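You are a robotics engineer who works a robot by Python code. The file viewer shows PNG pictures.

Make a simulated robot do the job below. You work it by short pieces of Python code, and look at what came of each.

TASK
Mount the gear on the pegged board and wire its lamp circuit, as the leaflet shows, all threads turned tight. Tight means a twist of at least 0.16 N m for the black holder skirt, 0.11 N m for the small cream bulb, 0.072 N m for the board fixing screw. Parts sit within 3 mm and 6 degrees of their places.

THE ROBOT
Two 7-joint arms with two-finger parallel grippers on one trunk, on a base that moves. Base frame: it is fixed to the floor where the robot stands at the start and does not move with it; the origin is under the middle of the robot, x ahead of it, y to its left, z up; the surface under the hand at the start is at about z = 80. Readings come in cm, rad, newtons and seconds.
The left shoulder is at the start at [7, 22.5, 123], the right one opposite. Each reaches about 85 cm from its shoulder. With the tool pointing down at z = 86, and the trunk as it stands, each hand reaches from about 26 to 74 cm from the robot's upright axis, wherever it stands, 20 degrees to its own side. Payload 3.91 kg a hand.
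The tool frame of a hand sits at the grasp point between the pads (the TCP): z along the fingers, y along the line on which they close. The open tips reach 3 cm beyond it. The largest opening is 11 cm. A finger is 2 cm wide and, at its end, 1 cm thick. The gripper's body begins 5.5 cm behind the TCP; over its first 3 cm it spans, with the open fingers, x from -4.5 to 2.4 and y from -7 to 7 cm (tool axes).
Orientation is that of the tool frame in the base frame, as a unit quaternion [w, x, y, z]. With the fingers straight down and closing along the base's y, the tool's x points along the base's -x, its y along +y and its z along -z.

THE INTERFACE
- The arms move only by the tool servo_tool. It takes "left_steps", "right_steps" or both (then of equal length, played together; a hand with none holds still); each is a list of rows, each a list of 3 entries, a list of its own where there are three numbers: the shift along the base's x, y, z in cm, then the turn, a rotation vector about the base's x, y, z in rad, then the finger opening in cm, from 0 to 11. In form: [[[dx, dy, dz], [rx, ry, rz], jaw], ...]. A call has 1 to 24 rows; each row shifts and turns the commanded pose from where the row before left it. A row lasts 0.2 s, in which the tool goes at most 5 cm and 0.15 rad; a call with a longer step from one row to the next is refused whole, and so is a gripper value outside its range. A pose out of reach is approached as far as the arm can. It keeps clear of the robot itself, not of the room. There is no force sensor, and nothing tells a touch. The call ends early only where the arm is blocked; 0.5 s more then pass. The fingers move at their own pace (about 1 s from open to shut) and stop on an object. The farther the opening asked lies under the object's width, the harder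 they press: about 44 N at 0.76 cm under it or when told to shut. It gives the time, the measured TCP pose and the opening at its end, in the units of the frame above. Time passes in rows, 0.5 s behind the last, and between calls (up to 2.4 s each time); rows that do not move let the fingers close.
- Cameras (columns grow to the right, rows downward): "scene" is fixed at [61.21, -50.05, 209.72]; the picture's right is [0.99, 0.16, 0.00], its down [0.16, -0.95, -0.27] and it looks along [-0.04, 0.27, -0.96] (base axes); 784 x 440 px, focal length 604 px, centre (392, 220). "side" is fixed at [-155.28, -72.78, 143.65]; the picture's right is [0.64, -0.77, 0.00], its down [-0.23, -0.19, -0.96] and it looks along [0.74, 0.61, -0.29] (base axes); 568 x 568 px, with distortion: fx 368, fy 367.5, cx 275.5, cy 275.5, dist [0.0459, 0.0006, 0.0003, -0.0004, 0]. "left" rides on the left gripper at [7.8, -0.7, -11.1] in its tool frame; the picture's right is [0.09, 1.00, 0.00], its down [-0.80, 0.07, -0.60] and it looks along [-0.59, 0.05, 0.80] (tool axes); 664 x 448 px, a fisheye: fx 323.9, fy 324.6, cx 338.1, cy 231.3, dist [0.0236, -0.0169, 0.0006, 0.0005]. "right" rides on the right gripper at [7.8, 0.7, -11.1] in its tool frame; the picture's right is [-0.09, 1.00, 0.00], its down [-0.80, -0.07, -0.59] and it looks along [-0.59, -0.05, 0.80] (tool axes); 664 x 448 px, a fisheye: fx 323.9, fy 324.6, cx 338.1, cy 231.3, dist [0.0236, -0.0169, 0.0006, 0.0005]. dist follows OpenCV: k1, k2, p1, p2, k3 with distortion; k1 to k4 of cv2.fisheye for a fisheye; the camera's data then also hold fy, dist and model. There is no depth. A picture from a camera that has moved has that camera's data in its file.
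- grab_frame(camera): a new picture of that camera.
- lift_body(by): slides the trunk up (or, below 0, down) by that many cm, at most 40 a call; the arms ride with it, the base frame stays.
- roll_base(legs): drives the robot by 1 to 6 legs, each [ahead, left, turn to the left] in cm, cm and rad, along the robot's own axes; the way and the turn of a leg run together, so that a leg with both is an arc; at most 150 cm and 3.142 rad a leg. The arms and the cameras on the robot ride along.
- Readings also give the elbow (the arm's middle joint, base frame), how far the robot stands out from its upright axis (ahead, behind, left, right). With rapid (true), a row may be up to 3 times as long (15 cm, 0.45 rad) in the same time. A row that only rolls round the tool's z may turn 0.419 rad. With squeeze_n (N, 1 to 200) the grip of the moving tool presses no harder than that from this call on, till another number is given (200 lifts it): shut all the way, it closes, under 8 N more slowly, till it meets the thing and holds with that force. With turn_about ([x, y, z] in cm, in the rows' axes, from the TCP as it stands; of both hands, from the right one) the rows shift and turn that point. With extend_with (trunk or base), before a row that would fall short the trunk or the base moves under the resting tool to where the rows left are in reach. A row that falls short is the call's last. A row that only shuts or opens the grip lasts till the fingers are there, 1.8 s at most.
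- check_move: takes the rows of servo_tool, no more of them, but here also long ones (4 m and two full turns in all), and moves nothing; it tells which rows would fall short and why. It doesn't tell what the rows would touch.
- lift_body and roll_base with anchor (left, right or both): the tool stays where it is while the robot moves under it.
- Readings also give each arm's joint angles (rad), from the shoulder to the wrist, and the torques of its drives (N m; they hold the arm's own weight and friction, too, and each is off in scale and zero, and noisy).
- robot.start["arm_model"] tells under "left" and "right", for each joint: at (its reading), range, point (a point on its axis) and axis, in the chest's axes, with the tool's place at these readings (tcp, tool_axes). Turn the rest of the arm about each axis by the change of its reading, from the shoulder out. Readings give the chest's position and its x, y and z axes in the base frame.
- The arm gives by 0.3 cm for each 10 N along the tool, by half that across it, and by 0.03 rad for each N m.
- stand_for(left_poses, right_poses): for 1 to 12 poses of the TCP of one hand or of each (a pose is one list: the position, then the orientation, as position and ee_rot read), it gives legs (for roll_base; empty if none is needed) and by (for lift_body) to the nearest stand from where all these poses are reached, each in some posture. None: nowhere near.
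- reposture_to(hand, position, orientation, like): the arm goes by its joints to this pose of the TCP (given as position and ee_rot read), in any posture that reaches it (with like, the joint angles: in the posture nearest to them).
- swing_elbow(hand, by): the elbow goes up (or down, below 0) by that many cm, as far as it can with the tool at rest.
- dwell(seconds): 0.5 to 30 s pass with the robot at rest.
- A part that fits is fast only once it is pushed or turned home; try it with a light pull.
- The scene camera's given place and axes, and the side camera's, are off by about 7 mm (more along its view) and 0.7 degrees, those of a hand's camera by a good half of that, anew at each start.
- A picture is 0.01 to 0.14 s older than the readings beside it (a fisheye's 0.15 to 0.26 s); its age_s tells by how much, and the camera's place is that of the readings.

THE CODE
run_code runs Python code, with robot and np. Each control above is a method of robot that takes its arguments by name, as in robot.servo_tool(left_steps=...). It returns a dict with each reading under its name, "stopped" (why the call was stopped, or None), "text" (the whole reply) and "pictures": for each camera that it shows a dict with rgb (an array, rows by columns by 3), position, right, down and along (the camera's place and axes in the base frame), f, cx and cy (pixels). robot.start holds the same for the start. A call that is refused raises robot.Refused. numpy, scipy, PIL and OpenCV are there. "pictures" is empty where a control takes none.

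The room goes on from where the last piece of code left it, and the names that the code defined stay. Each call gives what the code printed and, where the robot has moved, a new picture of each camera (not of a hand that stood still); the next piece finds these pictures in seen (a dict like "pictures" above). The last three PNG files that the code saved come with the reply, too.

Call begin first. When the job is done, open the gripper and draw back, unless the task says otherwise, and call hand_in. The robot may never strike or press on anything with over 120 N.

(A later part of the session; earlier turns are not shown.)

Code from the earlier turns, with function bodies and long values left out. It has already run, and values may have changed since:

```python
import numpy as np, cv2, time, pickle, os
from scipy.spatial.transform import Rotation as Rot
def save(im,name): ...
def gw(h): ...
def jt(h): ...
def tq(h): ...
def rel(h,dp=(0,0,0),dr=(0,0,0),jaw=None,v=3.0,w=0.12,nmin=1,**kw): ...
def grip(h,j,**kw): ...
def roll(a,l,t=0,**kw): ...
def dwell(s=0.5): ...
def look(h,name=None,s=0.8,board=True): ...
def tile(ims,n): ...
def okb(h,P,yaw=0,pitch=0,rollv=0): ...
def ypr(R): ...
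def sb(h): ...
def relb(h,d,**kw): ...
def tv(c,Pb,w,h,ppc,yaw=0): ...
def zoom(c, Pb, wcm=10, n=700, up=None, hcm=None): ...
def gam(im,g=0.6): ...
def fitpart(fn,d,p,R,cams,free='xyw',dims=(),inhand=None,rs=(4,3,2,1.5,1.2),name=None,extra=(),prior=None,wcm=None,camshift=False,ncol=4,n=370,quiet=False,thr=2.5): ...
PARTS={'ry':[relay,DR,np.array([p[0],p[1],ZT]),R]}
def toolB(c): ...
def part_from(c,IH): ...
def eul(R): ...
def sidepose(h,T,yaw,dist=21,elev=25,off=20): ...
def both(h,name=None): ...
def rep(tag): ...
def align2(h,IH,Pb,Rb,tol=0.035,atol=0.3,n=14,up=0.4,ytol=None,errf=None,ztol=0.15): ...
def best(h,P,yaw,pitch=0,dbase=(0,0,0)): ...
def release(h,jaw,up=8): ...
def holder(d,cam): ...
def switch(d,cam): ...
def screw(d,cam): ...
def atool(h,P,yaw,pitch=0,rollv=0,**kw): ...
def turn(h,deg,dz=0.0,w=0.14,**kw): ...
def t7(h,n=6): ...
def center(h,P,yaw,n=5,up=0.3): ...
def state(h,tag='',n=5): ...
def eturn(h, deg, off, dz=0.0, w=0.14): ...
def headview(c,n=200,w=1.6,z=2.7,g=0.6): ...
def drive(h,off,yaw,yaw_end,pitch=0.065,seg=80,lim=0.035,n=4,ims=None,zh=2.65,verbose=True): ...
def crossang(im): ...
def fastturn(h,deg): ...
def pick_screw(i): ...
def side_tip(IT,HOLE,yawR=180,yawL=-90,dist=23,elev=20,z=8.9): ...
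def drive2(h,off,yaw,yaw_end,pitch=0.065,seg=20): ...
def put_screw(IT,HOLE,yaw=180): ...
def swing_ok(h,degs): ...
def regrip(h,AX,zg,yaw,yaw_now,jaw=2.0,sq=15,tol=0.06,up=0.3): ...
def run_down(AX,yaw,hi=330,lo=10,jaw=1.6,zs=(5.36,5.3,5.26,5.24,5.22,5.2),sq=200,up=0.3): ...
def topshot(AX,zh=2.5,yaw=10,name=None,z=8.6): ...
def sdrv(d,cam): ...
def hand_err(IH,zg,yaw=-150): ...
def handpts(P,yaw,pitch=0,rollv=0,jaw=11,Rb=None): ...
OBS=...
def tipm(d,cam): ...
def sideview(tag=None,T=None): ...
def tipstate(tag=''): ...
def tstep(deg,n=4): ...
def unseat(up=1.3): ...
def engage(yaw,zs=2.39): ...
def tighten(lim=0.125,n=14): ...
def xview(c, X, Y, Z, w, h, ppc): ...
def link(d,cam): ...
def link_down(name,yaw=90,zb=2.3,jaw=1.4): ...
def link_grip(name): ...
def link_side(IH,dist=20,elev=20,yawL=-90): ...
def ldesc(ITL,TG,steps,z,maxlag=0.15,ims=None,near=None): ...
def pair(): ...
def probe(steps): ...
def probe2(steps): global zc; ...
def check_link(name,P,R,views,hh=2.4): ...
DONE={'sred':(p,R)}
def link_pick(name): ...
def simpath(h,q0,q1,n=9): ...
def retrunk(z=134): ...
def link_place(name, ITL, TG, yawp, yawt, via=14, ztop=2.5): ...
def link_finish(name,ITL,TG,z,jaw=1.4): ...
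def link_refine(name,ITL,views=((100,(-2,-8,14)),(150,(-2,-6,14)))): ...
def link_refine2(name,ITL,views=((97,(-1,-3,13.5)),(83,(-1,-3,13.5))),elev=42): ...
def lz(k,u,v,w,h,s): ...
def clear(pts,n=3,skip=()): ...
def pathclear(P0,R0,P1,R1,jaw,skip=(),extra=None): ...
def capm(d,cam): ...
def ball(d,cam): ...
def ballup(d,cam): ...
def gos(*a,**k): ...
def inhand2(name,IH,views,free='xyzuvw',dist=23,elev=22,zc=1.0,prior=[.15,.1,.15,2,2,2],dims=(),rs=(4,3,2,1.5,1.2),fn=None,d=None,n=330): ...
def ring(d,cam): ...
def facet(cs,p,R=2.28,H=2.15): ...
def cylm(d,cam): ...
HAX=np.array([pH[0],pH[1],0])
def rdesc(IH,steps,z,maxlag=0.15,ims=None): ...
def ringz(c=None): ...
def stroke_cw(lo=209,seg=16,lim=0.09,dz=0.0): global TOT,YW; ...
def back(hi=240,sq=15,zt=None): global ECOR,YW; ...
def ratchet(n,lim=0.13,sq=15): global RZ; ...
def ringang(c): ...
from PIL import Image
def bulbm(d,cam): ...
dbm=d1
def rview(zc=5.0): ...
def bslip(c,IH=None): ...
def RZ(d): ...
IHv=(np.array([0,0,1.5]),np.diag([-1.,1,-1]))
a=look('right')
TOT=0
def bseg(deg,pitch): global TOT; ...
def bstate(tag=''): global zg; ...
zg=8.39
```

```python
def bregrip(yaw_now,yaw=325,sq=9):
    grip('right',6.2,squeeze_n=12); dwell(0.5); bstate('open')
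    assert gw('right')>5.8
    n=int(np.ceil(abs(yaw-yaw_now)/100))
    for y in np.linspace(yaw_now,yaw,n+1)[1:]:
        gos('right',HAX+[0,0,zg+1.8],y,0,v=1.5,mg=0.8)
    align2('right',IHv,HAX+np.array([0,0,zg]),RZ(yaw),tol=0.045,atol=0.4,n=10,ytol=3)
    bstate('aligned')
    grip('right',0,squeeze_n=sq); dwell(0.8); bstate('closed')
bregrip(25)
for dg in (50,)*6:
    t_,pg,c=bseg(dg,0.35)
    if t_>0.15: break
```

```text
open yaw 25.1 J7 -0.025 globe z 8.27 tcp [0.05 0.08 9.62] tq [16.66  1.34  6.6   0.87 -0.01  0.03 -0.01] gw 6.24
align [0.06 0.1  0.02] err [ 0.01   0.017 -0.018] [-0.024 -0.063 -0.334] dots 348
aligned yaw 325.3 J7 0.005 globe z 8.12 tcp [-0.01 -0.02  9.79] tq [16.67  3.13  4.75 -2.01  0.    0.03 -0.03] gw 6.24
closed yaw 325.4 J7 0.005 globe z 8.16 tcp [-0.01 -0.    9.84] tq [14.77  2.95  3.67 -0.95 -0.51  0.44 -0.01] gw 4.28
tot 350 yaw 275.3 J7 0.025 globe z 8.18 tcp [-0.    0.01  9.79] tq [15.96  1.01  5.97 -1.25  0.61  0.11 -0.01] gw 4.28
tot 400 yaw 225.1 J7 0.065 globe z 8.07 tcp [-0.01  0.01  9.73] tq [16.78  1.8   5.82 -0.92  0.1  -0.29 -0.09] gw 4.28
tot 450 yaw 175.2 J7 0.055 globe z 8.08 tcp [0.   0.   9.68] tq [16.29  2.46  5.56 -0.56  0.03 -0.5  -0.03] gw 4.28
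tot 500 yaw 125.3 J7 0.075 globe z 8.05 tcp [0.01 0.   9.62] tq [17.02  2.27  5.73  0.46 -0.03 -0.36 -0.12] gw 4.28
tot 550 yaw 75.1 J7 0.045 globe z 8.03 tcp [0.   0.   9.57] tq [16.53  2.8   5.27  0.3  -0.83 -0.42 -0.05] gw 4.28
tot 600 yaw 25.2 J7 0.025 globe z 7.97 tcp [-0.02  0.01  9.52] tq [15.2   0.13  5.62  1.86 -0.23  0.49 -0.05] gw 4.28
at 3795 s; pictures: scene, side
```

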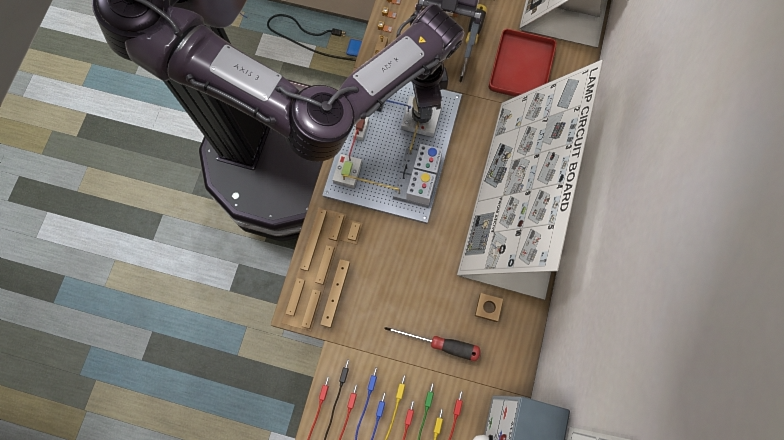

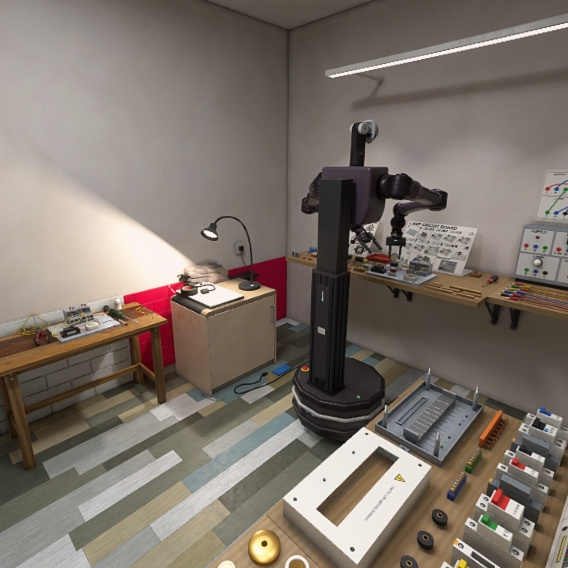

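```python
bregrip(25)
for dg in (25,)*12:
    t_,pg,c=bseg(dg,0.35)
    if t_>0.13: break
```

```text
open yaw 25.2 J7 0.005 globe z 7.96 tcp [ 0.04 -0.07  9.48] tq [16.45  0.96  6.39  1.26 -0.01  0.03  0.  ] gw 6.22
align [0.13 0.06 0.11 0.02] err [ 0.015 -0.01   0.009] [-0.034  0.171  0.14 ] dots 347
aligned yaw 324.9 J7 0.025 globe z 7.93 tcp [-0.02  0.01  9.46] tq [16.8   3.01  4.75 -2.19 -0.01  0.05  0.  ] gw 6.22
closed yaw 324.9 J7 0.005 globe z 7.82 tcp [-0.02  0.01  9.46] tq [17.48  3.25  4.7  -2.92 -0.13 -0.21 -0.04] gw 4.3
tot 625 yaw 299.9 J7 0.035 globe z 7.92 tcp [-0.01  0.02  9.43] tq [18.52  3.54  5.11 -2.65 -0.2  -0.37 -0.08] gw 4.3
tot 650 yaw 275.0 J7 0.055 globe z 7.87 tcp [-0.01  0.04  9.41] tq [17.85  1.15  6.6  -1.33  0.64 -0.05 -0.05] gw 4.3
tot 675 yaw 249.7 J7 0.055 globe z 7.76 tcp [0.01 0.03 9.39] tq [18.39  1.44  6.87 -1.84  0.66 -0.45 -0.01] gw 4.3
tot 700 yaw 224.9 J7 0.075 globe z 7.75 tcp [0.03 0.03 9.35] tq [17.98  2.03  6.23 -2.01  0.48 -0.72  0.  ] gw 4.3
tot 725 yaw 200.1 J7 0.045 globe z 7.73 tcp [0.04 0.01 9.33] tq [17.22  2.    5.6  -0.72 -0.07 -0.37 -0.07] gw 4.3
tot 750 yaw 175.0 J7 0.075 globe z 7.71 tcp [ 0.05 -0.01  9.3 ] tq [17.16  2.26  6.01 -0.35  0.03 -0.59 -0.03] gw 4.3
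tot 775 yaw 150.2 J7 0.035 globe z 7.70 tcp [ 0.03 -0.01  9.27] tq [15.54  1.64  5.41  1.35 -0.44  0.17 -0.04] gw 4.3
tot 800 yaw 124.9 J7 0.075 globe z 7.76 tcp [ 0.02 -0.03  9.24] tq [14.24  0.5   5.5   2.06 -0.27  0.56  0.  ] gw 4.3
tot 825 yaw 100.0 J7 0.075 globe z 7.77 tcp [ 0.   -0.04  9.22] tq [14.96  1.67  4.86  1.43 -0.73  0.23  0.01] gw 4.3
tot 850 yaw 74.9 J7 0.045 globe z 7.72 tcp [-0.01 -0.03  9.19] tq [13.97  0.39  5.12  1.59 -0.24  0.26  0.04] gw 4.3
tot 875 yaw 50.0 J7 0.085 globe z 7.69 tcp [-0.02 -0.03  9.15] tq [13.92  1.99  4.62  1.04 -0.52  0.13  0.02] gw 4.29
tot 900 yaw 25.3 J7 0.305 globe z 7.68 tcp [-0.05 -0.03  9.12] tq [14.51  2.13  4.71  0.56 -0.15 -0.04  0.21] gw 4.31
at 3840 s; pictures: scene, right, side
```

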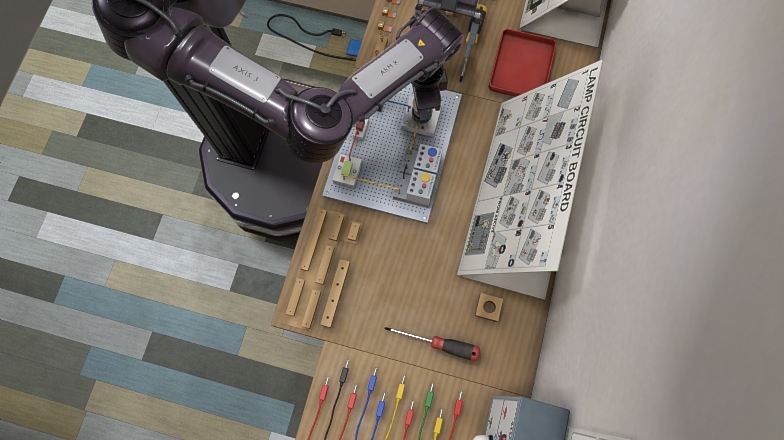

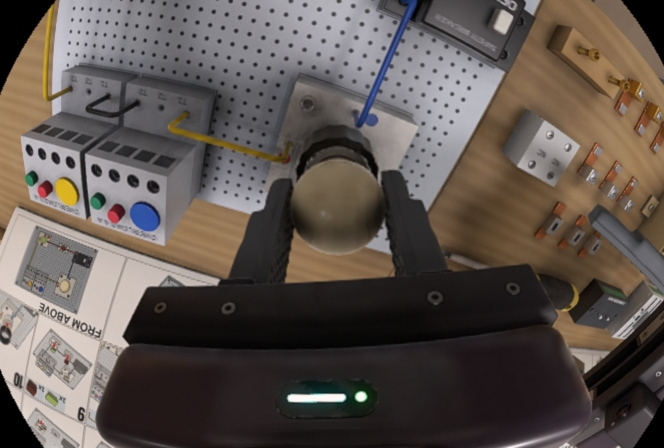

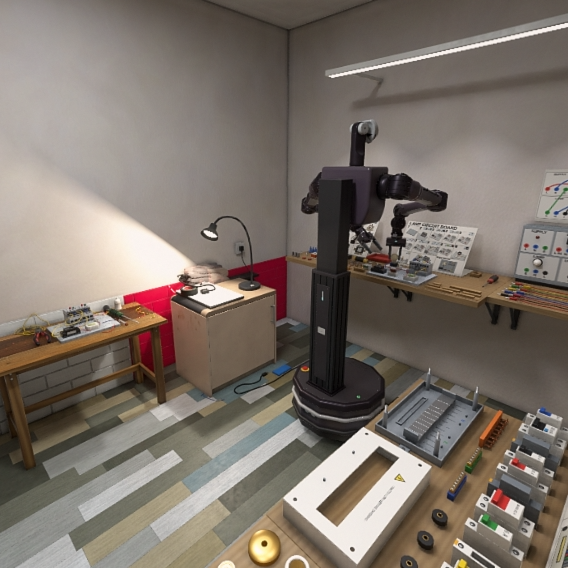

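```python
for i in range(3):
    dwell(0.5); print(round(tq('right')[6]+0.025,3),end=' ')
print()
bregrip(25,yaw=120,sq=9)
for k in range(6):
    rel('right',dr=(0,0,-np.radians(1.5)),w=0.14); t1=tq('right')[6]+0.025; dwell(0.5); t2=tq('right')[6]+0.025
    print(k,round(t1,3),round(t2,3),np.round(jt('right')[6],3))
    if min(t1,t2)>0.16 or max(t1,t2)>0.24: break
bstate()
```

```text
0.255 0.265 0.255 
open yaw 25.2 J7 -0.025 globe z 7.67 tcp [ 0.1  -0.03  8.95] tq [16.59  1.06  6.49  1.41  0.02  0.04 -0.03] gw 6.19
align [0.02 0.12 0.06 0.06 0.04] err [ 0.032 -0.021 -0.047] [ 0.084 -0.084  0.217] dots 273
aligned yaw 119.8 J7 0.015 globe z 7.65 tcp [-0.03  0.02  9.22] tq [16.76  2.07  6.06 -0.48 -0.02  0.   -0.03] gw 6.19
closed yaw 119.8 J7 0.015 globe z 7.64 tcp [-0.03  0.03  9.14] tq [16.32  2.67  5.25  0.09 -0.75  0.28 -0.04] gw 4.23
0 0.305 0.215 0.756
 yaw 118.6 J7 0.215 globe z 7.65 tcp [-0.01  0.01  9.14] tq [17.28  2.01  6.18 -1.1  -0.16 -0.15  0.18] gw 4.25
at 3861 s; pictures: scene, right, side
```

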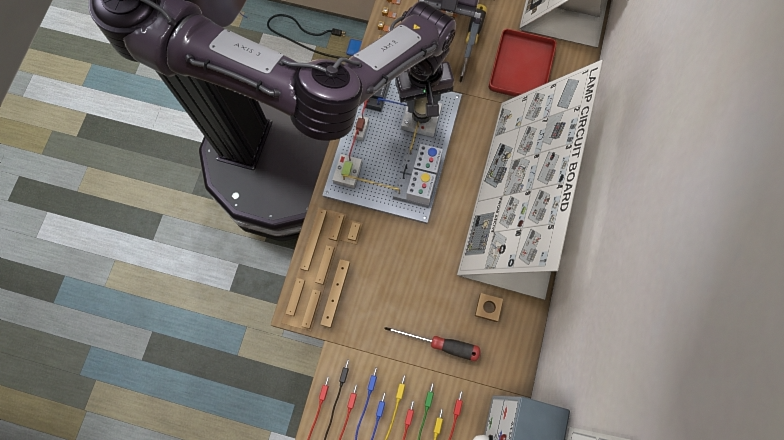

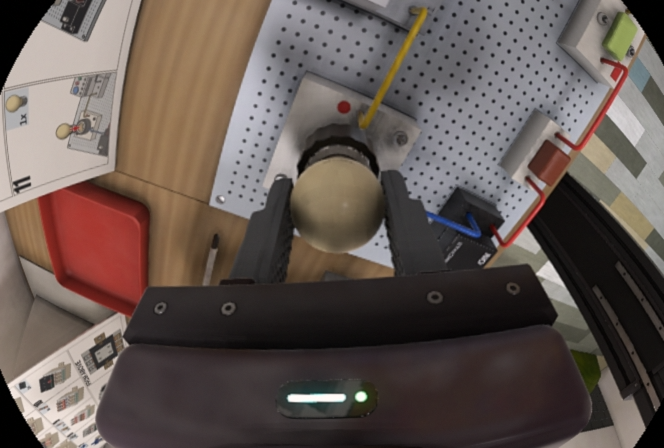

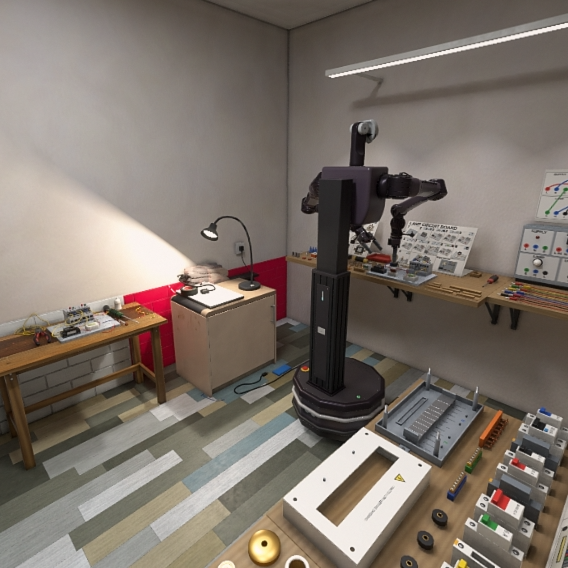

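```python
grip('right',6.5,squeeze_n=12); dwell(0.5); assert gw('right')>6
relb('right',[0,0,7.0],v=1.5); sb('right')
OBS['bulbin']=type(OBS['hcyl'])([2.2,6.8,5.3,9.9,10.0]) if not isinstance(OBS['hcyl'],np.ndarray) else np.array([2.2,6.8,5.3,9.9,10.0])
a,b=both('right')
dd,pg,Rg=fitpart(bulbm,dbm,HAX+[0,0,7.66],np.eye(3),[a,b],free='xyz',rs=(3,2,1.5),quiet=True); print(pg-HAX)
save(tile([gam(zoom(b,HAX+[0,0,5],13,600),0.7),gam(zoom(a,HAX+[0,0,5],13,600),0.7)],2),'a.png')
print({k:(np.round(v[0],2) if isinstance(v,(tuple,list)) else v) for k,v in DONE.items()})
print({k:[type(x).__name__ for x in v] for k,v in DONE.items()}); print(list(PARTS.keys()))
```

```text
right B [ 4.491  7.816 16.105] yaw,pitch,roll [118.256   0.19   -0.128] gw 6.45 q [ 1.63   0.234 -1.932  1.552 -1.22   0.056  0.813] t 3864.0
[-0.023 -0.009  7.639]
{'sred': array([-8.03,  5.36,  4.78]), 'lred': array([-7.99, -3.95,  4.8 ]), 'black': array([ 4.52, -7.03,  4.78]), 'lyel': array([ -1.82, -11.82,   4.81]), 'blue': array([-2.12,  7.56,  4.86]), 'syel': array([4.48, 1.14, 4.81]), 'cart': array([-8.02,  1.25,  1.28])}
{'sred': ['ndarray', 'ndarray'], 'lred': ['ndarray', 'ndarray'], 'black': ['ndarray', 'ndarray'], 'lyel': ['ndarray', 'ndarray'], 'blue': ['ndarray', 'ndarray'], 'syel': ['ndarray', 'ndarray'], 'cart': ['ndarray', 'ndarray']}
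['ry', 'rb', 'mcb', 'fuse', 'holder', 'switch', 'black', 'sred', 'blue', 'syel', 'lyel', 'lred', 'rocker', 'cart', 'ring']
at 3865 s; pictures: scene, right, side, a.png
```

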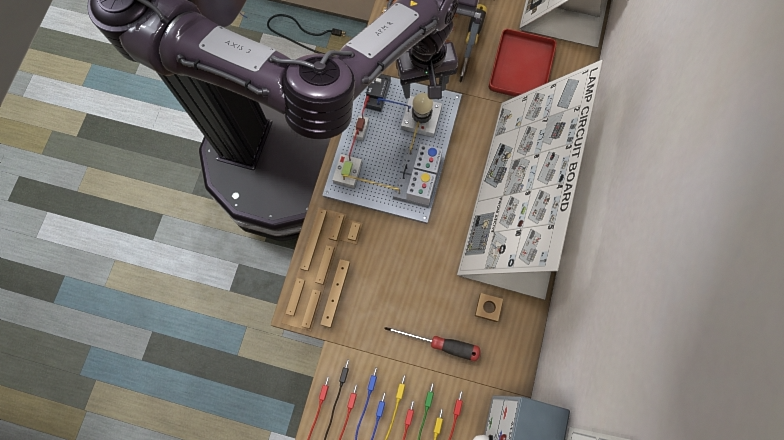

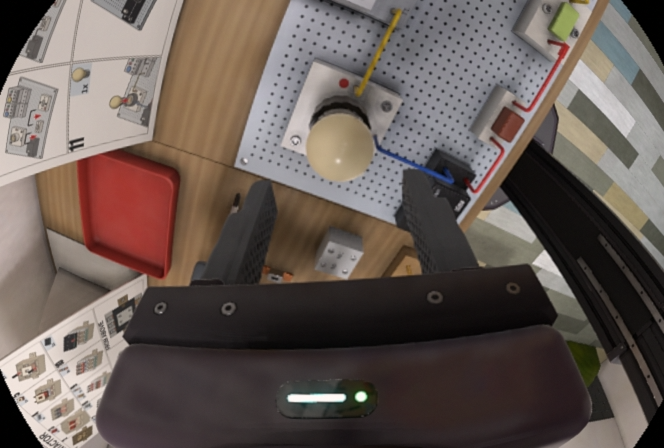

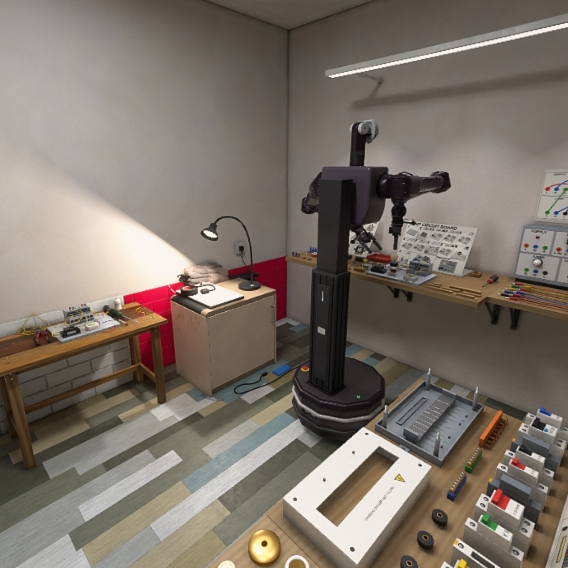

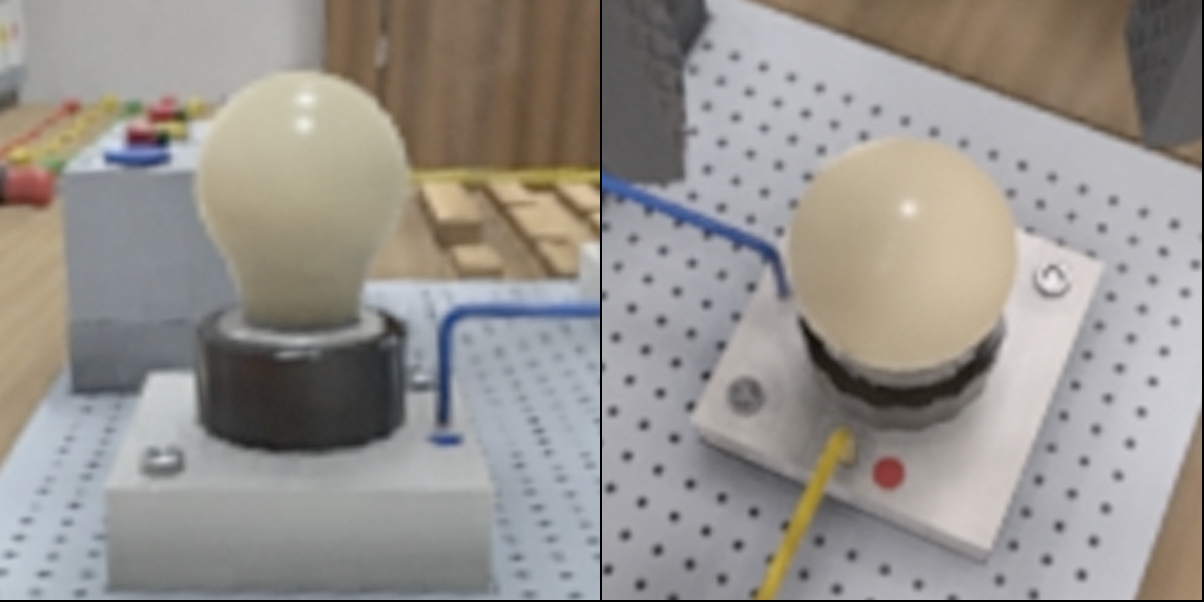

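```python
gos('left',np.array([-4,30,19.]),-90,-40,v=2.5)
views=[]
for P,y,p in [((0,0,17),90,0),((-4,-6,16),90,0),((-2,2,17),180,0),((0,-6,17),180,0),((2,-2,17),20,0),((-3,4,17),20,0)]:
    if y==20 and len(views)==4: gos('right',np.array([0,-4,17.]),100,0,v=2.5,jaw=11)
    gos('right',np.array(P,float),y,p,v=2.5,jaw=11); c=look('right'); views.append(c); print(c['nd'],end=' ')
print()
for nm in ['sred','lred','black','lyel','blue','syel']:
    fn,d,_,_=PARTS[nm]; P0,R0=DONE[nm]
    _,p,R=fitpart(fn,d,P0,R0,views,free='xyzuvw',rs=(3,2,1.5,1.2),quiet=True)
    print(nm,np.round(p,2),'moved',np.round(p-P0,2),'eul',np.round(eul(R),1),'was',np.round(eul(R0),1))
save(tile([gam(v['rgb'],0.8) for v in views],3),'a.png')
```

```text
319 340 351 361 369 393 
sred [-8.03  5.35  4.78] moved [ 0.   -0.02 -0.  ] eul [-0.3  0.7 -0.2] was [-0.  -0.4  0.5]
lred [-7.99 -3.96  4.78] moved [ 0.   -0.01 -0.02] eul [-0.2  0.1 -0.2] was [-0.1 -0.5 -0.5]
black [ 4.51 -7.01  4.8 ] moved [-0.    0.02  0.01] eul [ 0.1 -0.  -0.1] was [ 0.3  0.9 -0.2]
lyel [ -1.73 -11.81   4.8 ] moved [ 0.09  0.01 -0.01] eul [89.9 -0.1  0. ] was [89.7 -1.2 -0.4]
blue [-2.12  7.58  4.79] moved [ 0.    0.02 -0.07] eul [89.8 -0.2 -0.1] was [90.3 -0.2  0.5]
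syel [4.47 1.14 4.83] moved [-0.   -0.    0.02] eul [-0.2  0.1  0.5] was [-0.4  0.1  0.1]
at 3886 s; pictures: scene, right, left, side, a.png
```

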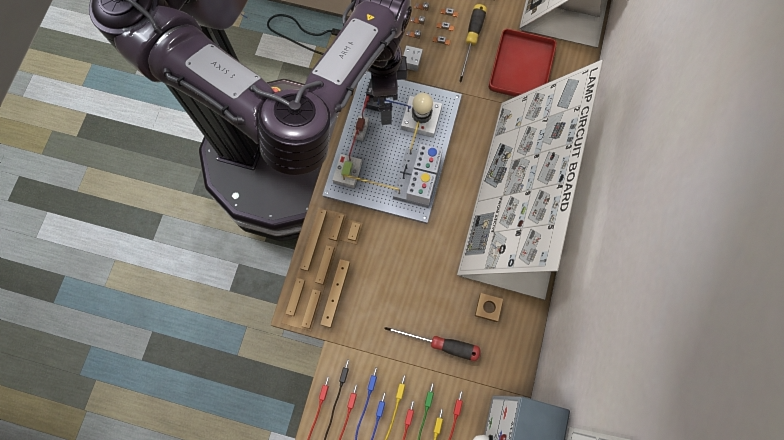

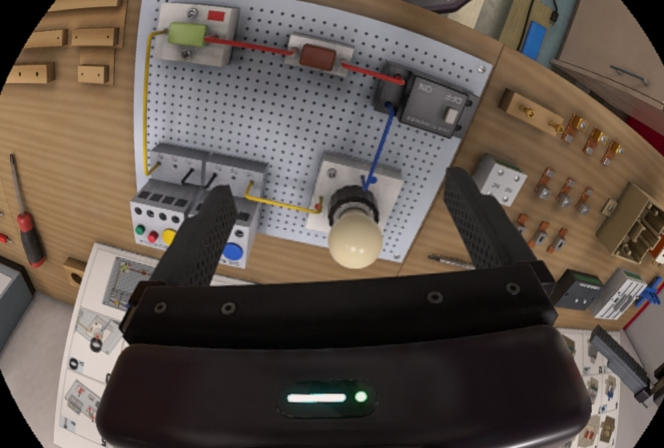

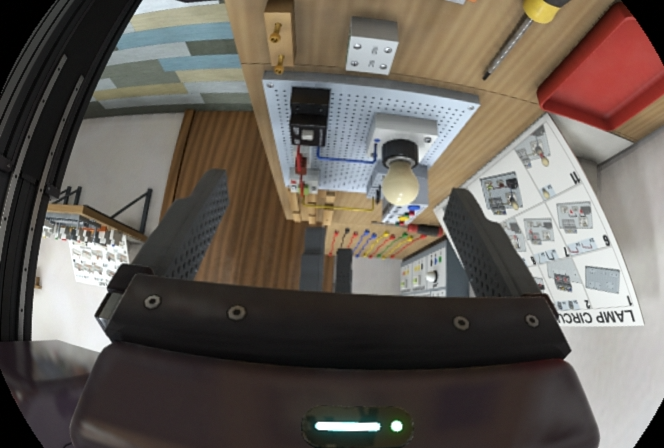

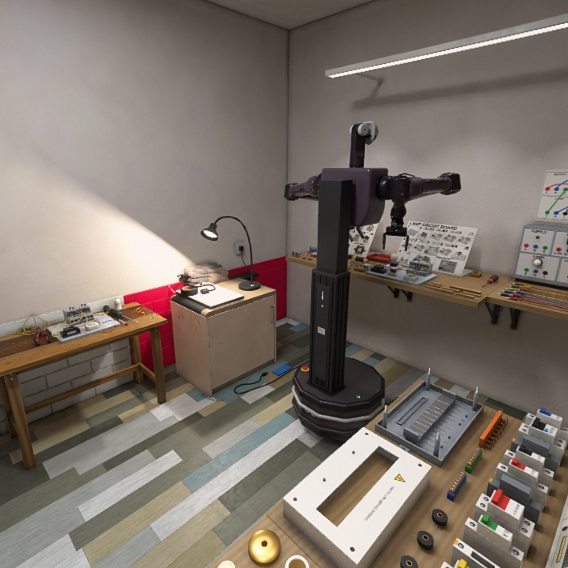

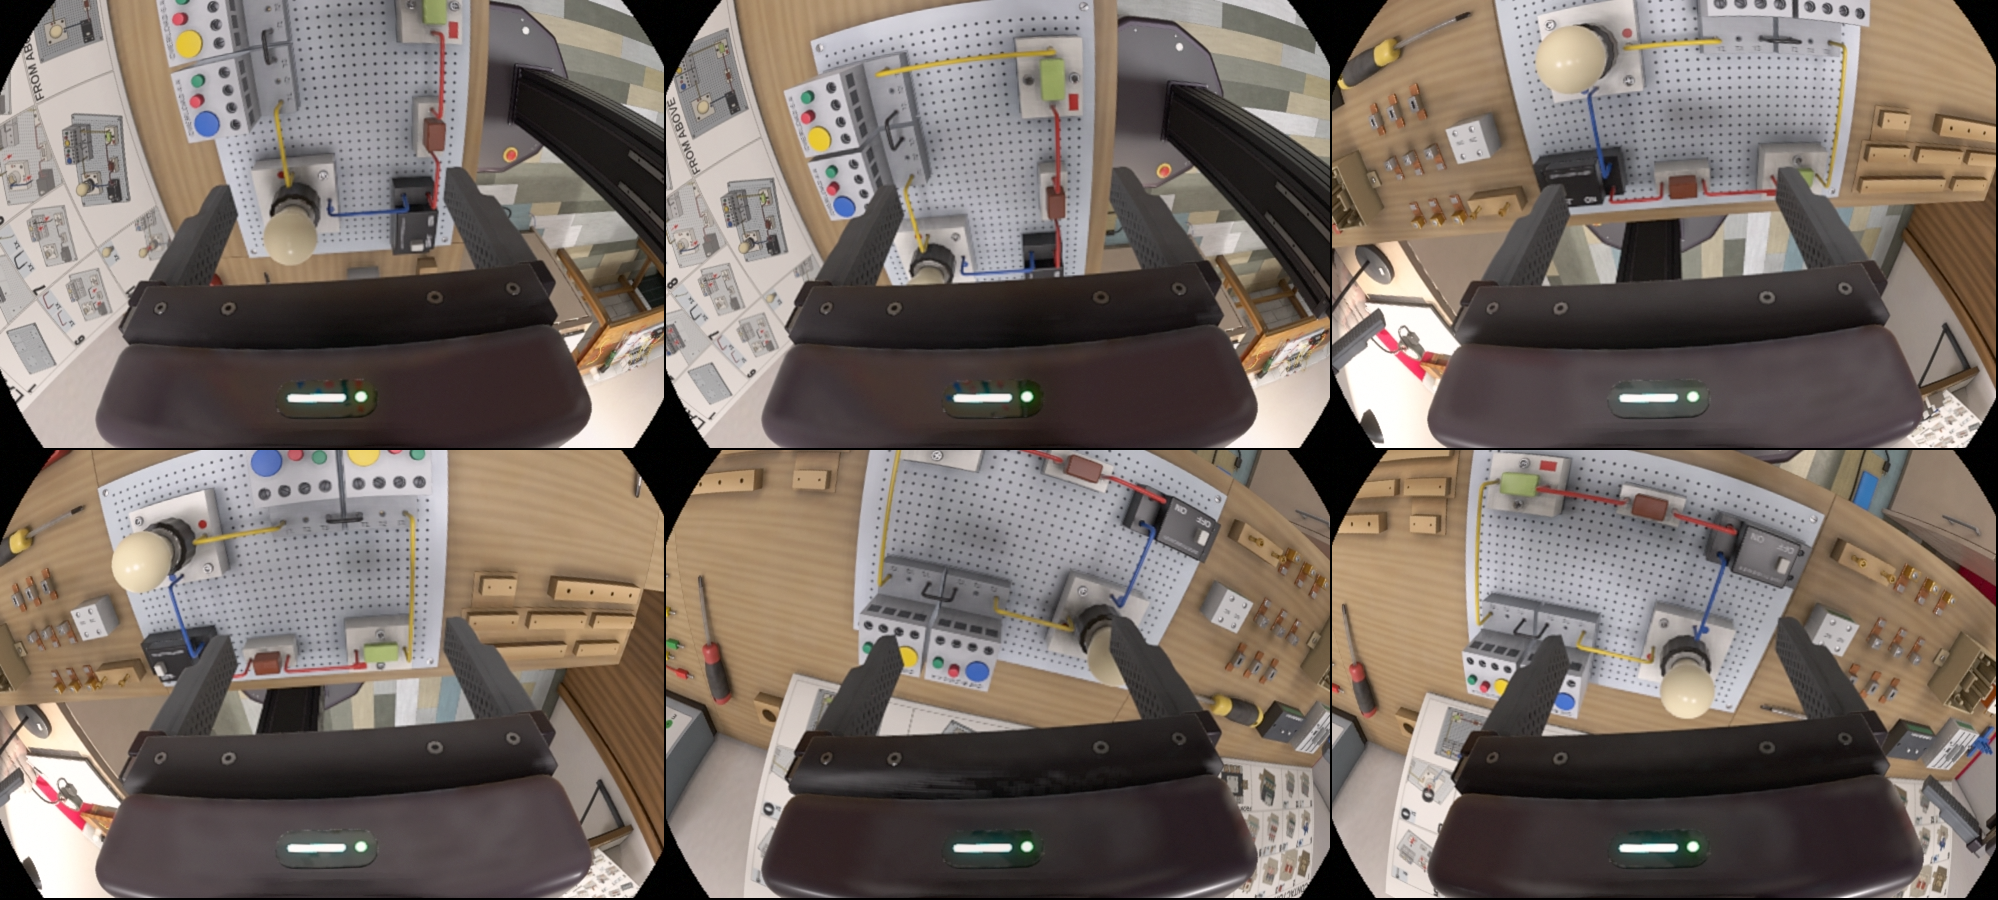

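```python
ex=np.array([0,-1.,0]); up_=np.array([36.3-21.2,0,25.3+1.2]); L_=np.linalg.norm(up_); up_/=L_
Tc=np.array([21.2,-11,-1.2])+up_*5.5
sp=sidepose('right',Tc,10,24,38,off=18); print(sp,okb('right',*sp))
gos('right',*sp,v=2.5); c=look('right'); print(c['nd'])
save(tile([gam(zoom(c,Tc+np.array([0,5.0,0]),14,750),0.9),gam(zoom(c,Tc+np.array([0,-8.0,0]),14,750),0.9)],2),'a.png')
```

```text
(array([ 18.388, -12.749,  13.432]), 10, -34) True
0
at 3889 s; pictures: scene, right, side, a.png
```

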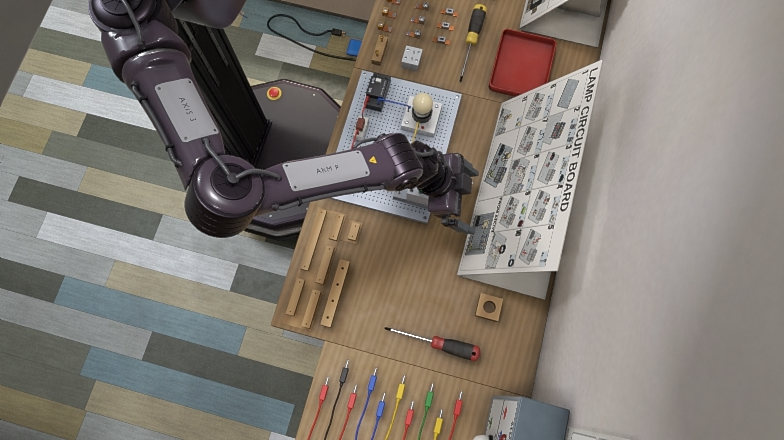

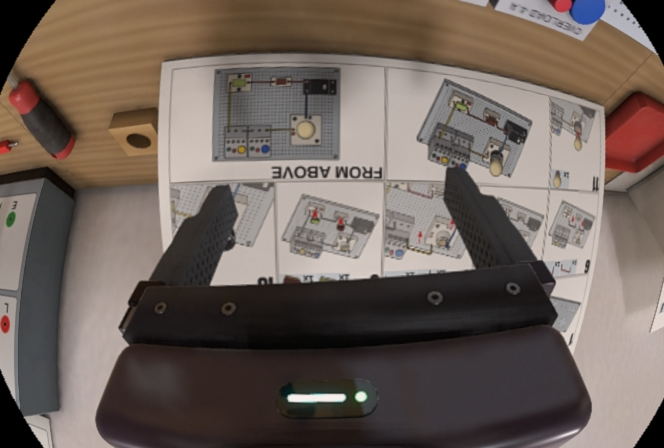

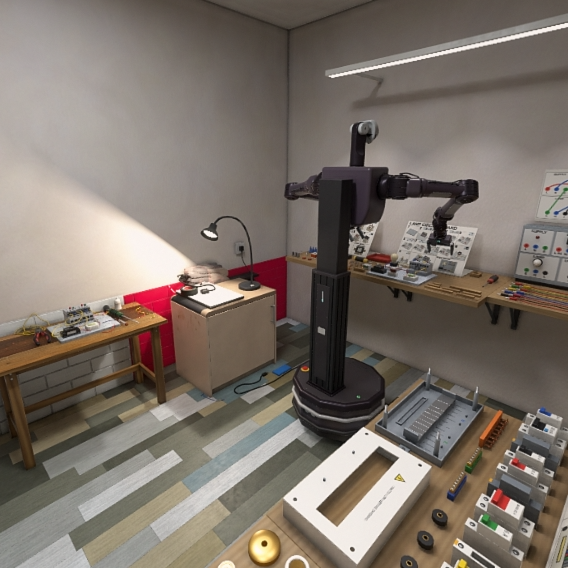

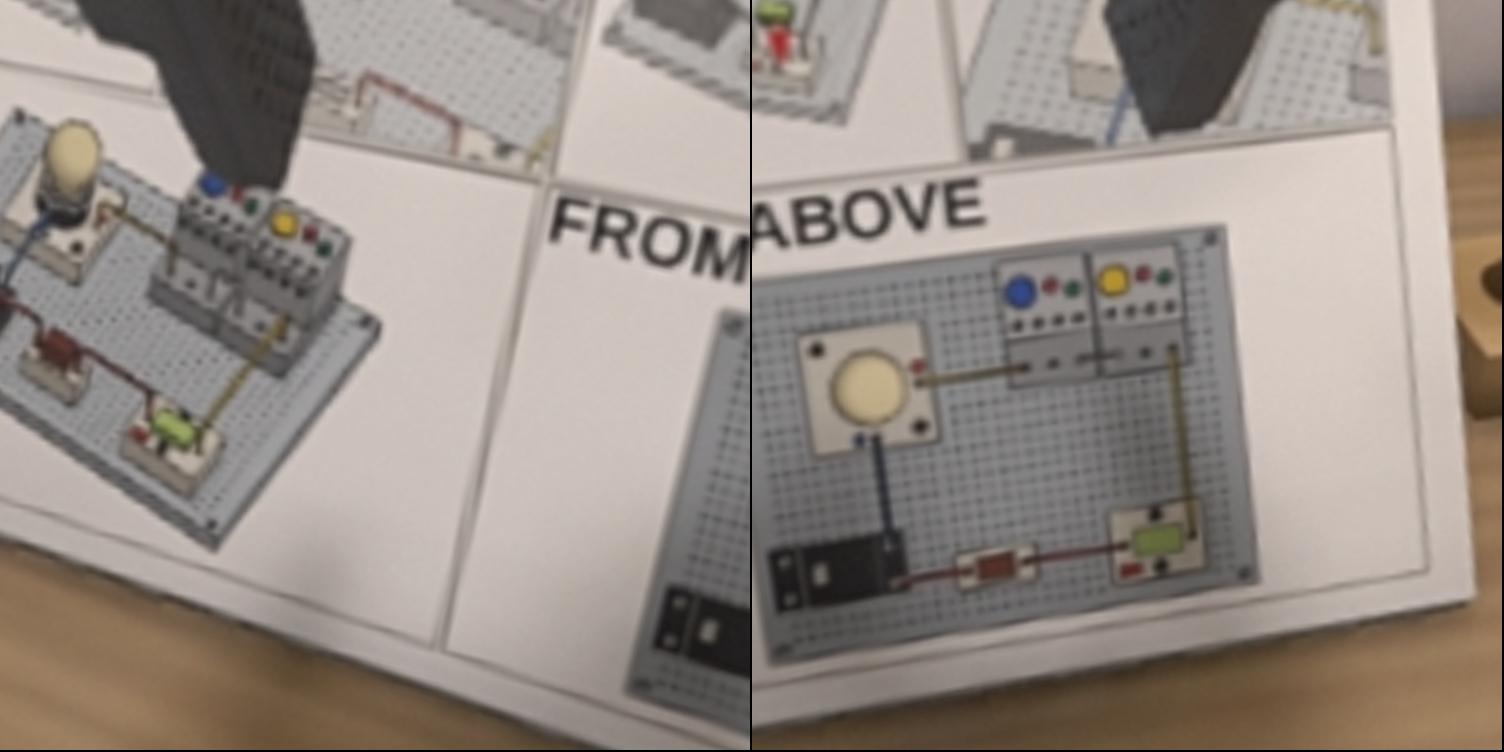

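```python
lf=c
gos('right',np.array([8,-12,20.]),10,-20,v=2.5)
gos('right',np.array([6,0,24.]),10,18,v=2.5); c=look('right'); print(c['nd'])
top=tv(c,np.array([0,0,2.0]),36,28,25)
l2=gam(zoom(lf,Tc+np.array([0,-6.0,-0.3]),12,700),0.9)
Image.fromarray(gam(top,0.8)).save('a.png'); Image.fromarray(l2).save('b.png')
```

```text
366
at 3893 s; pictures: scene, right, side, a.png, b.png
```

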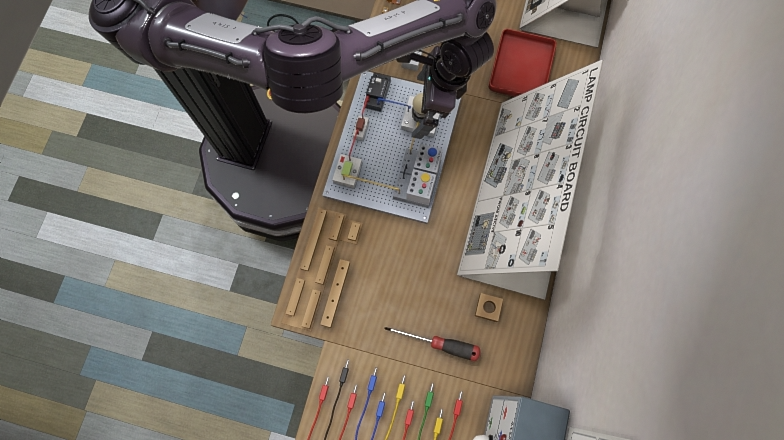

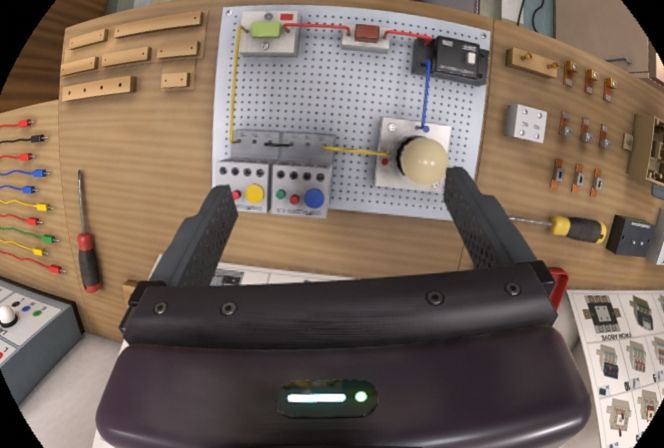

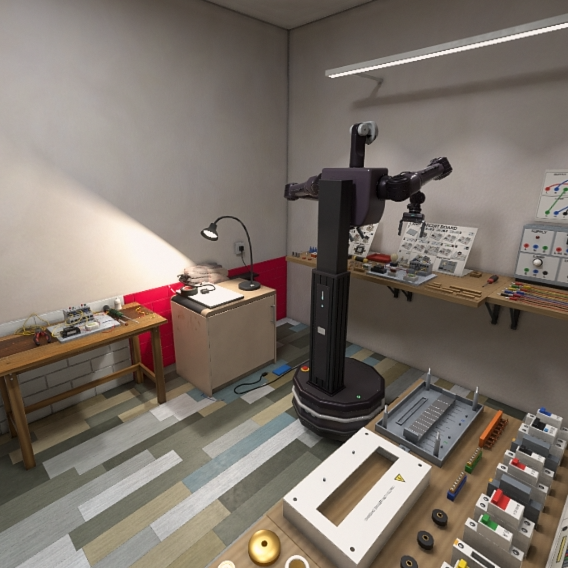

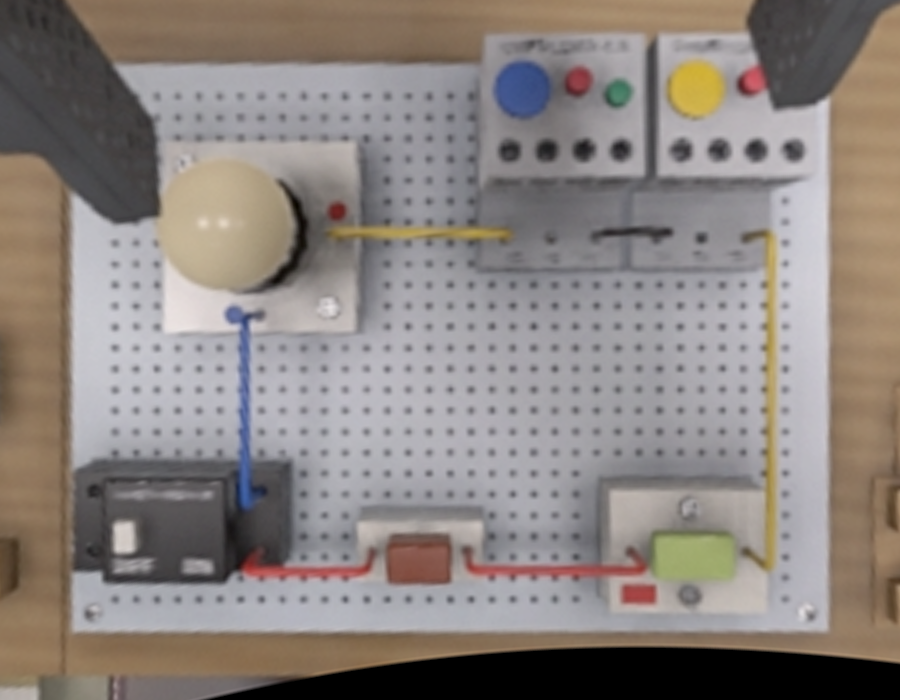

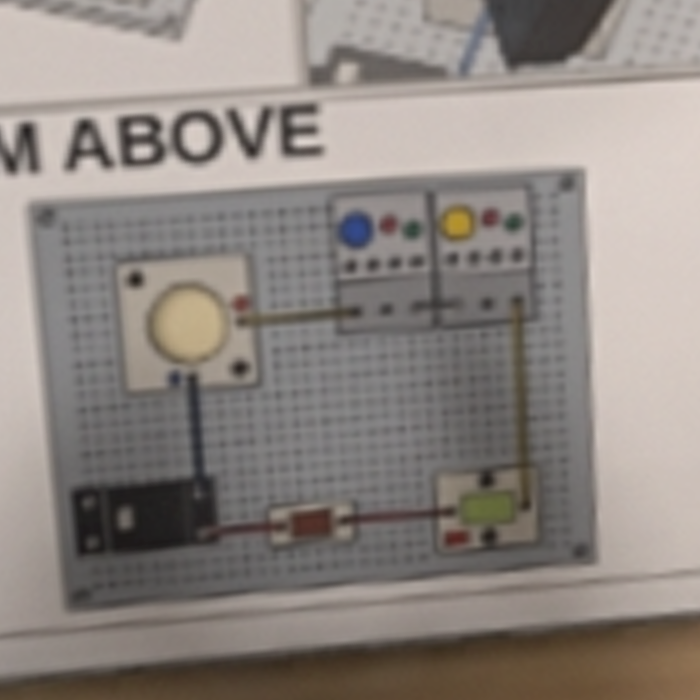

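```python
gos('right',np.array([-8,-22,27.]),20,0,v=2.5,jaw=11)
gos('left',np.array([-10,36,27.]),-90,-30,v=2.5,jaw=11)
roll(-12,0); dwell(2); sb('right'); sb('left')
s=robot.grab_frame(camera='scene')['pictures']['scene']['rgb']; s0=robot.start['pictures']['scene']['rgb']
save(tile([cv2.resize(s0[:,260:660],None,fx=1.8,fy=1.8),cv2.resize(s[:,260:660],None,fx=1.8,fy=1.8)],2),'a.png')
```

```text
base [-0.95, 18.7, -0.122] stopped None
right B [-20.298 -21.736  27.285] yaw,pitch,roll [20.331 -0.128  0.1  ] gw 10.99 q [ 2.459  1.342 -2.419  2.276 -1.473  0.15   2.066] t 3901.6
left B [-22.374  36.261  26.985] yaw,pitch,roll [-90.055 -29.709  -0.05 ] gw 10.98 q [ 0.782  1.731 -0.852  2.349 -1.096  0.433  0.757] t 3901.6
at 3902 s; pictures: scene, right, left, side, a.png
```

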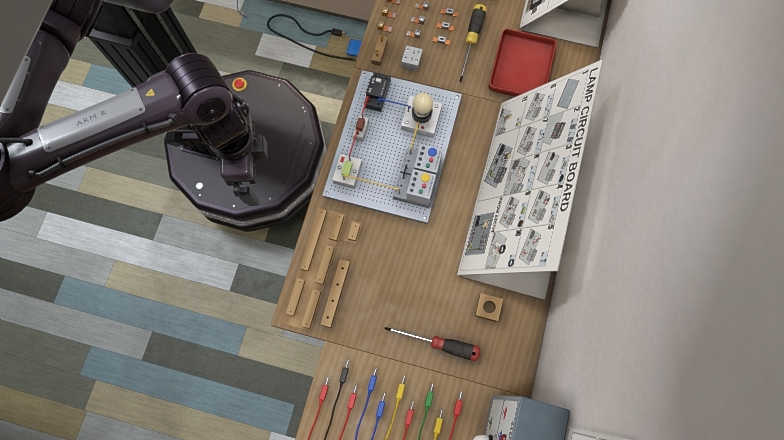

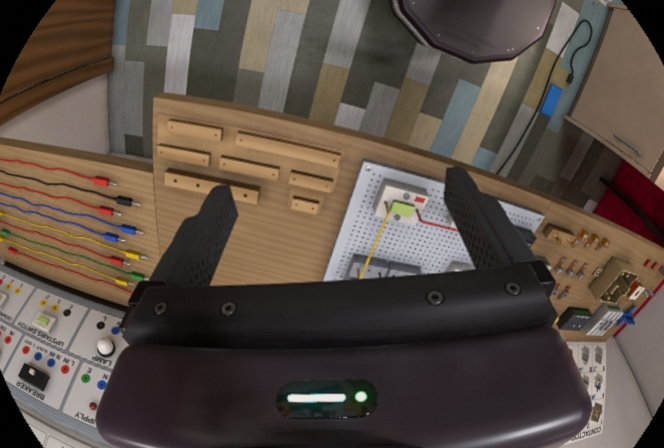

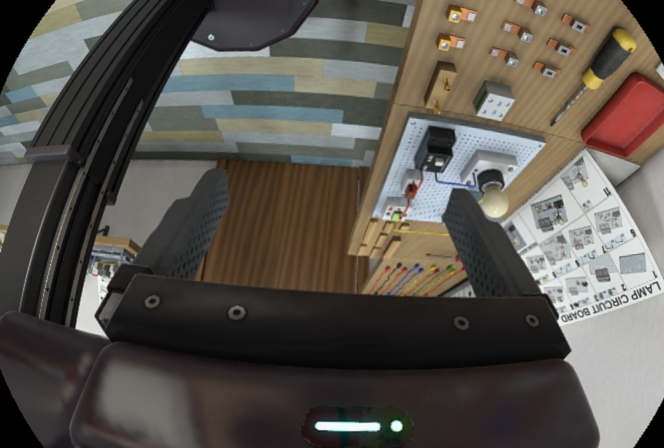

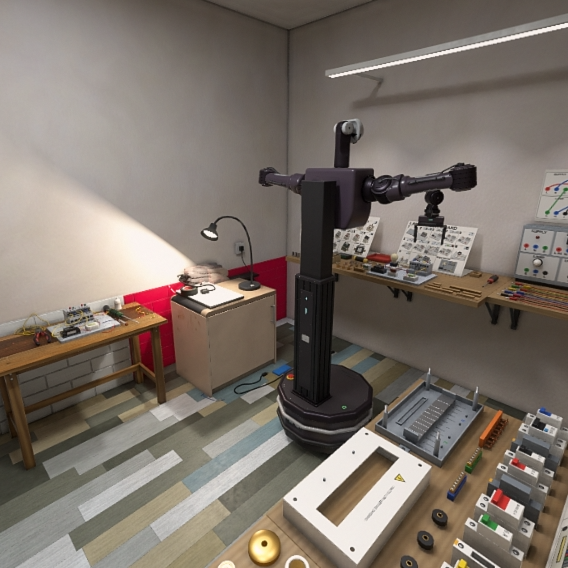

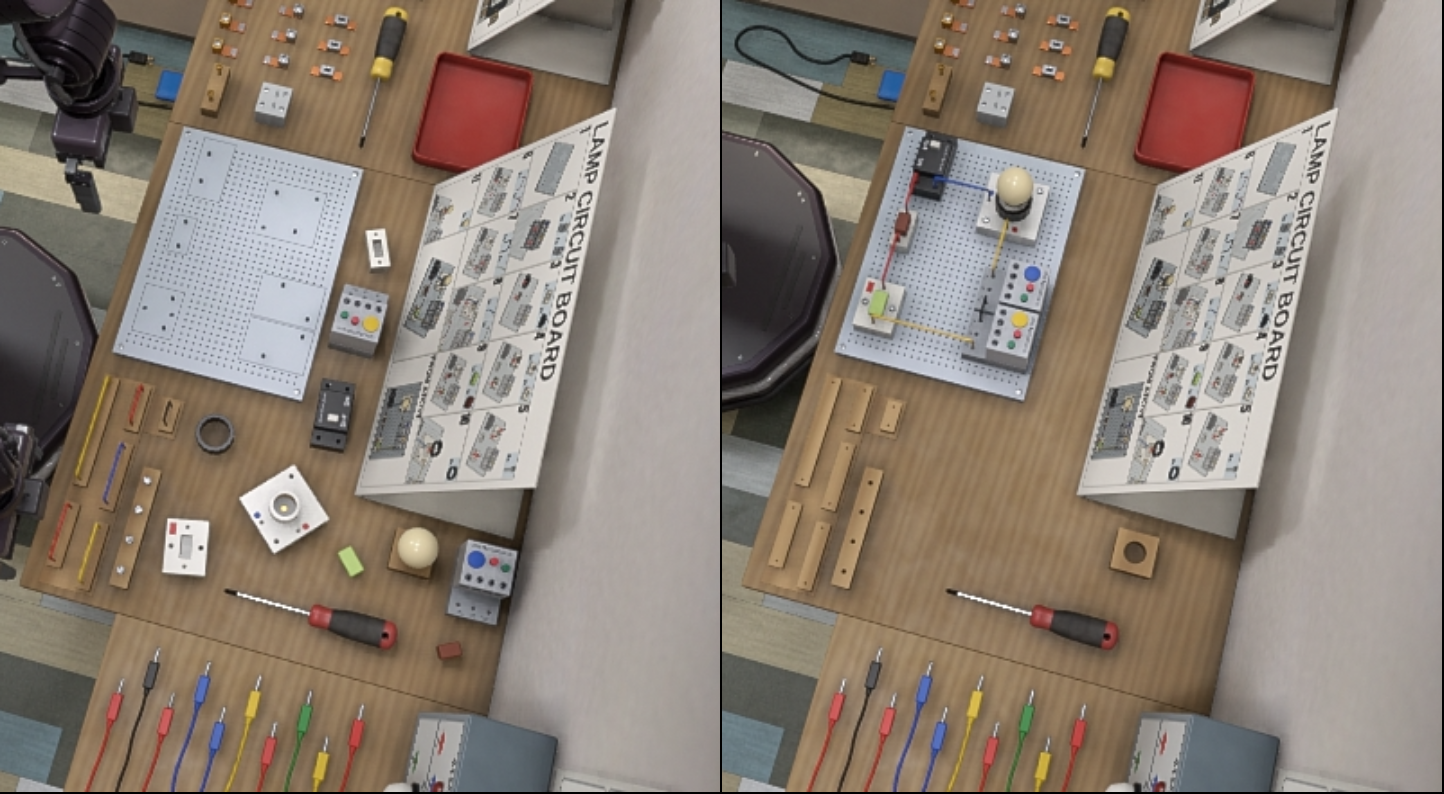

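Request:
hand_in()

```text
Handed in.
```

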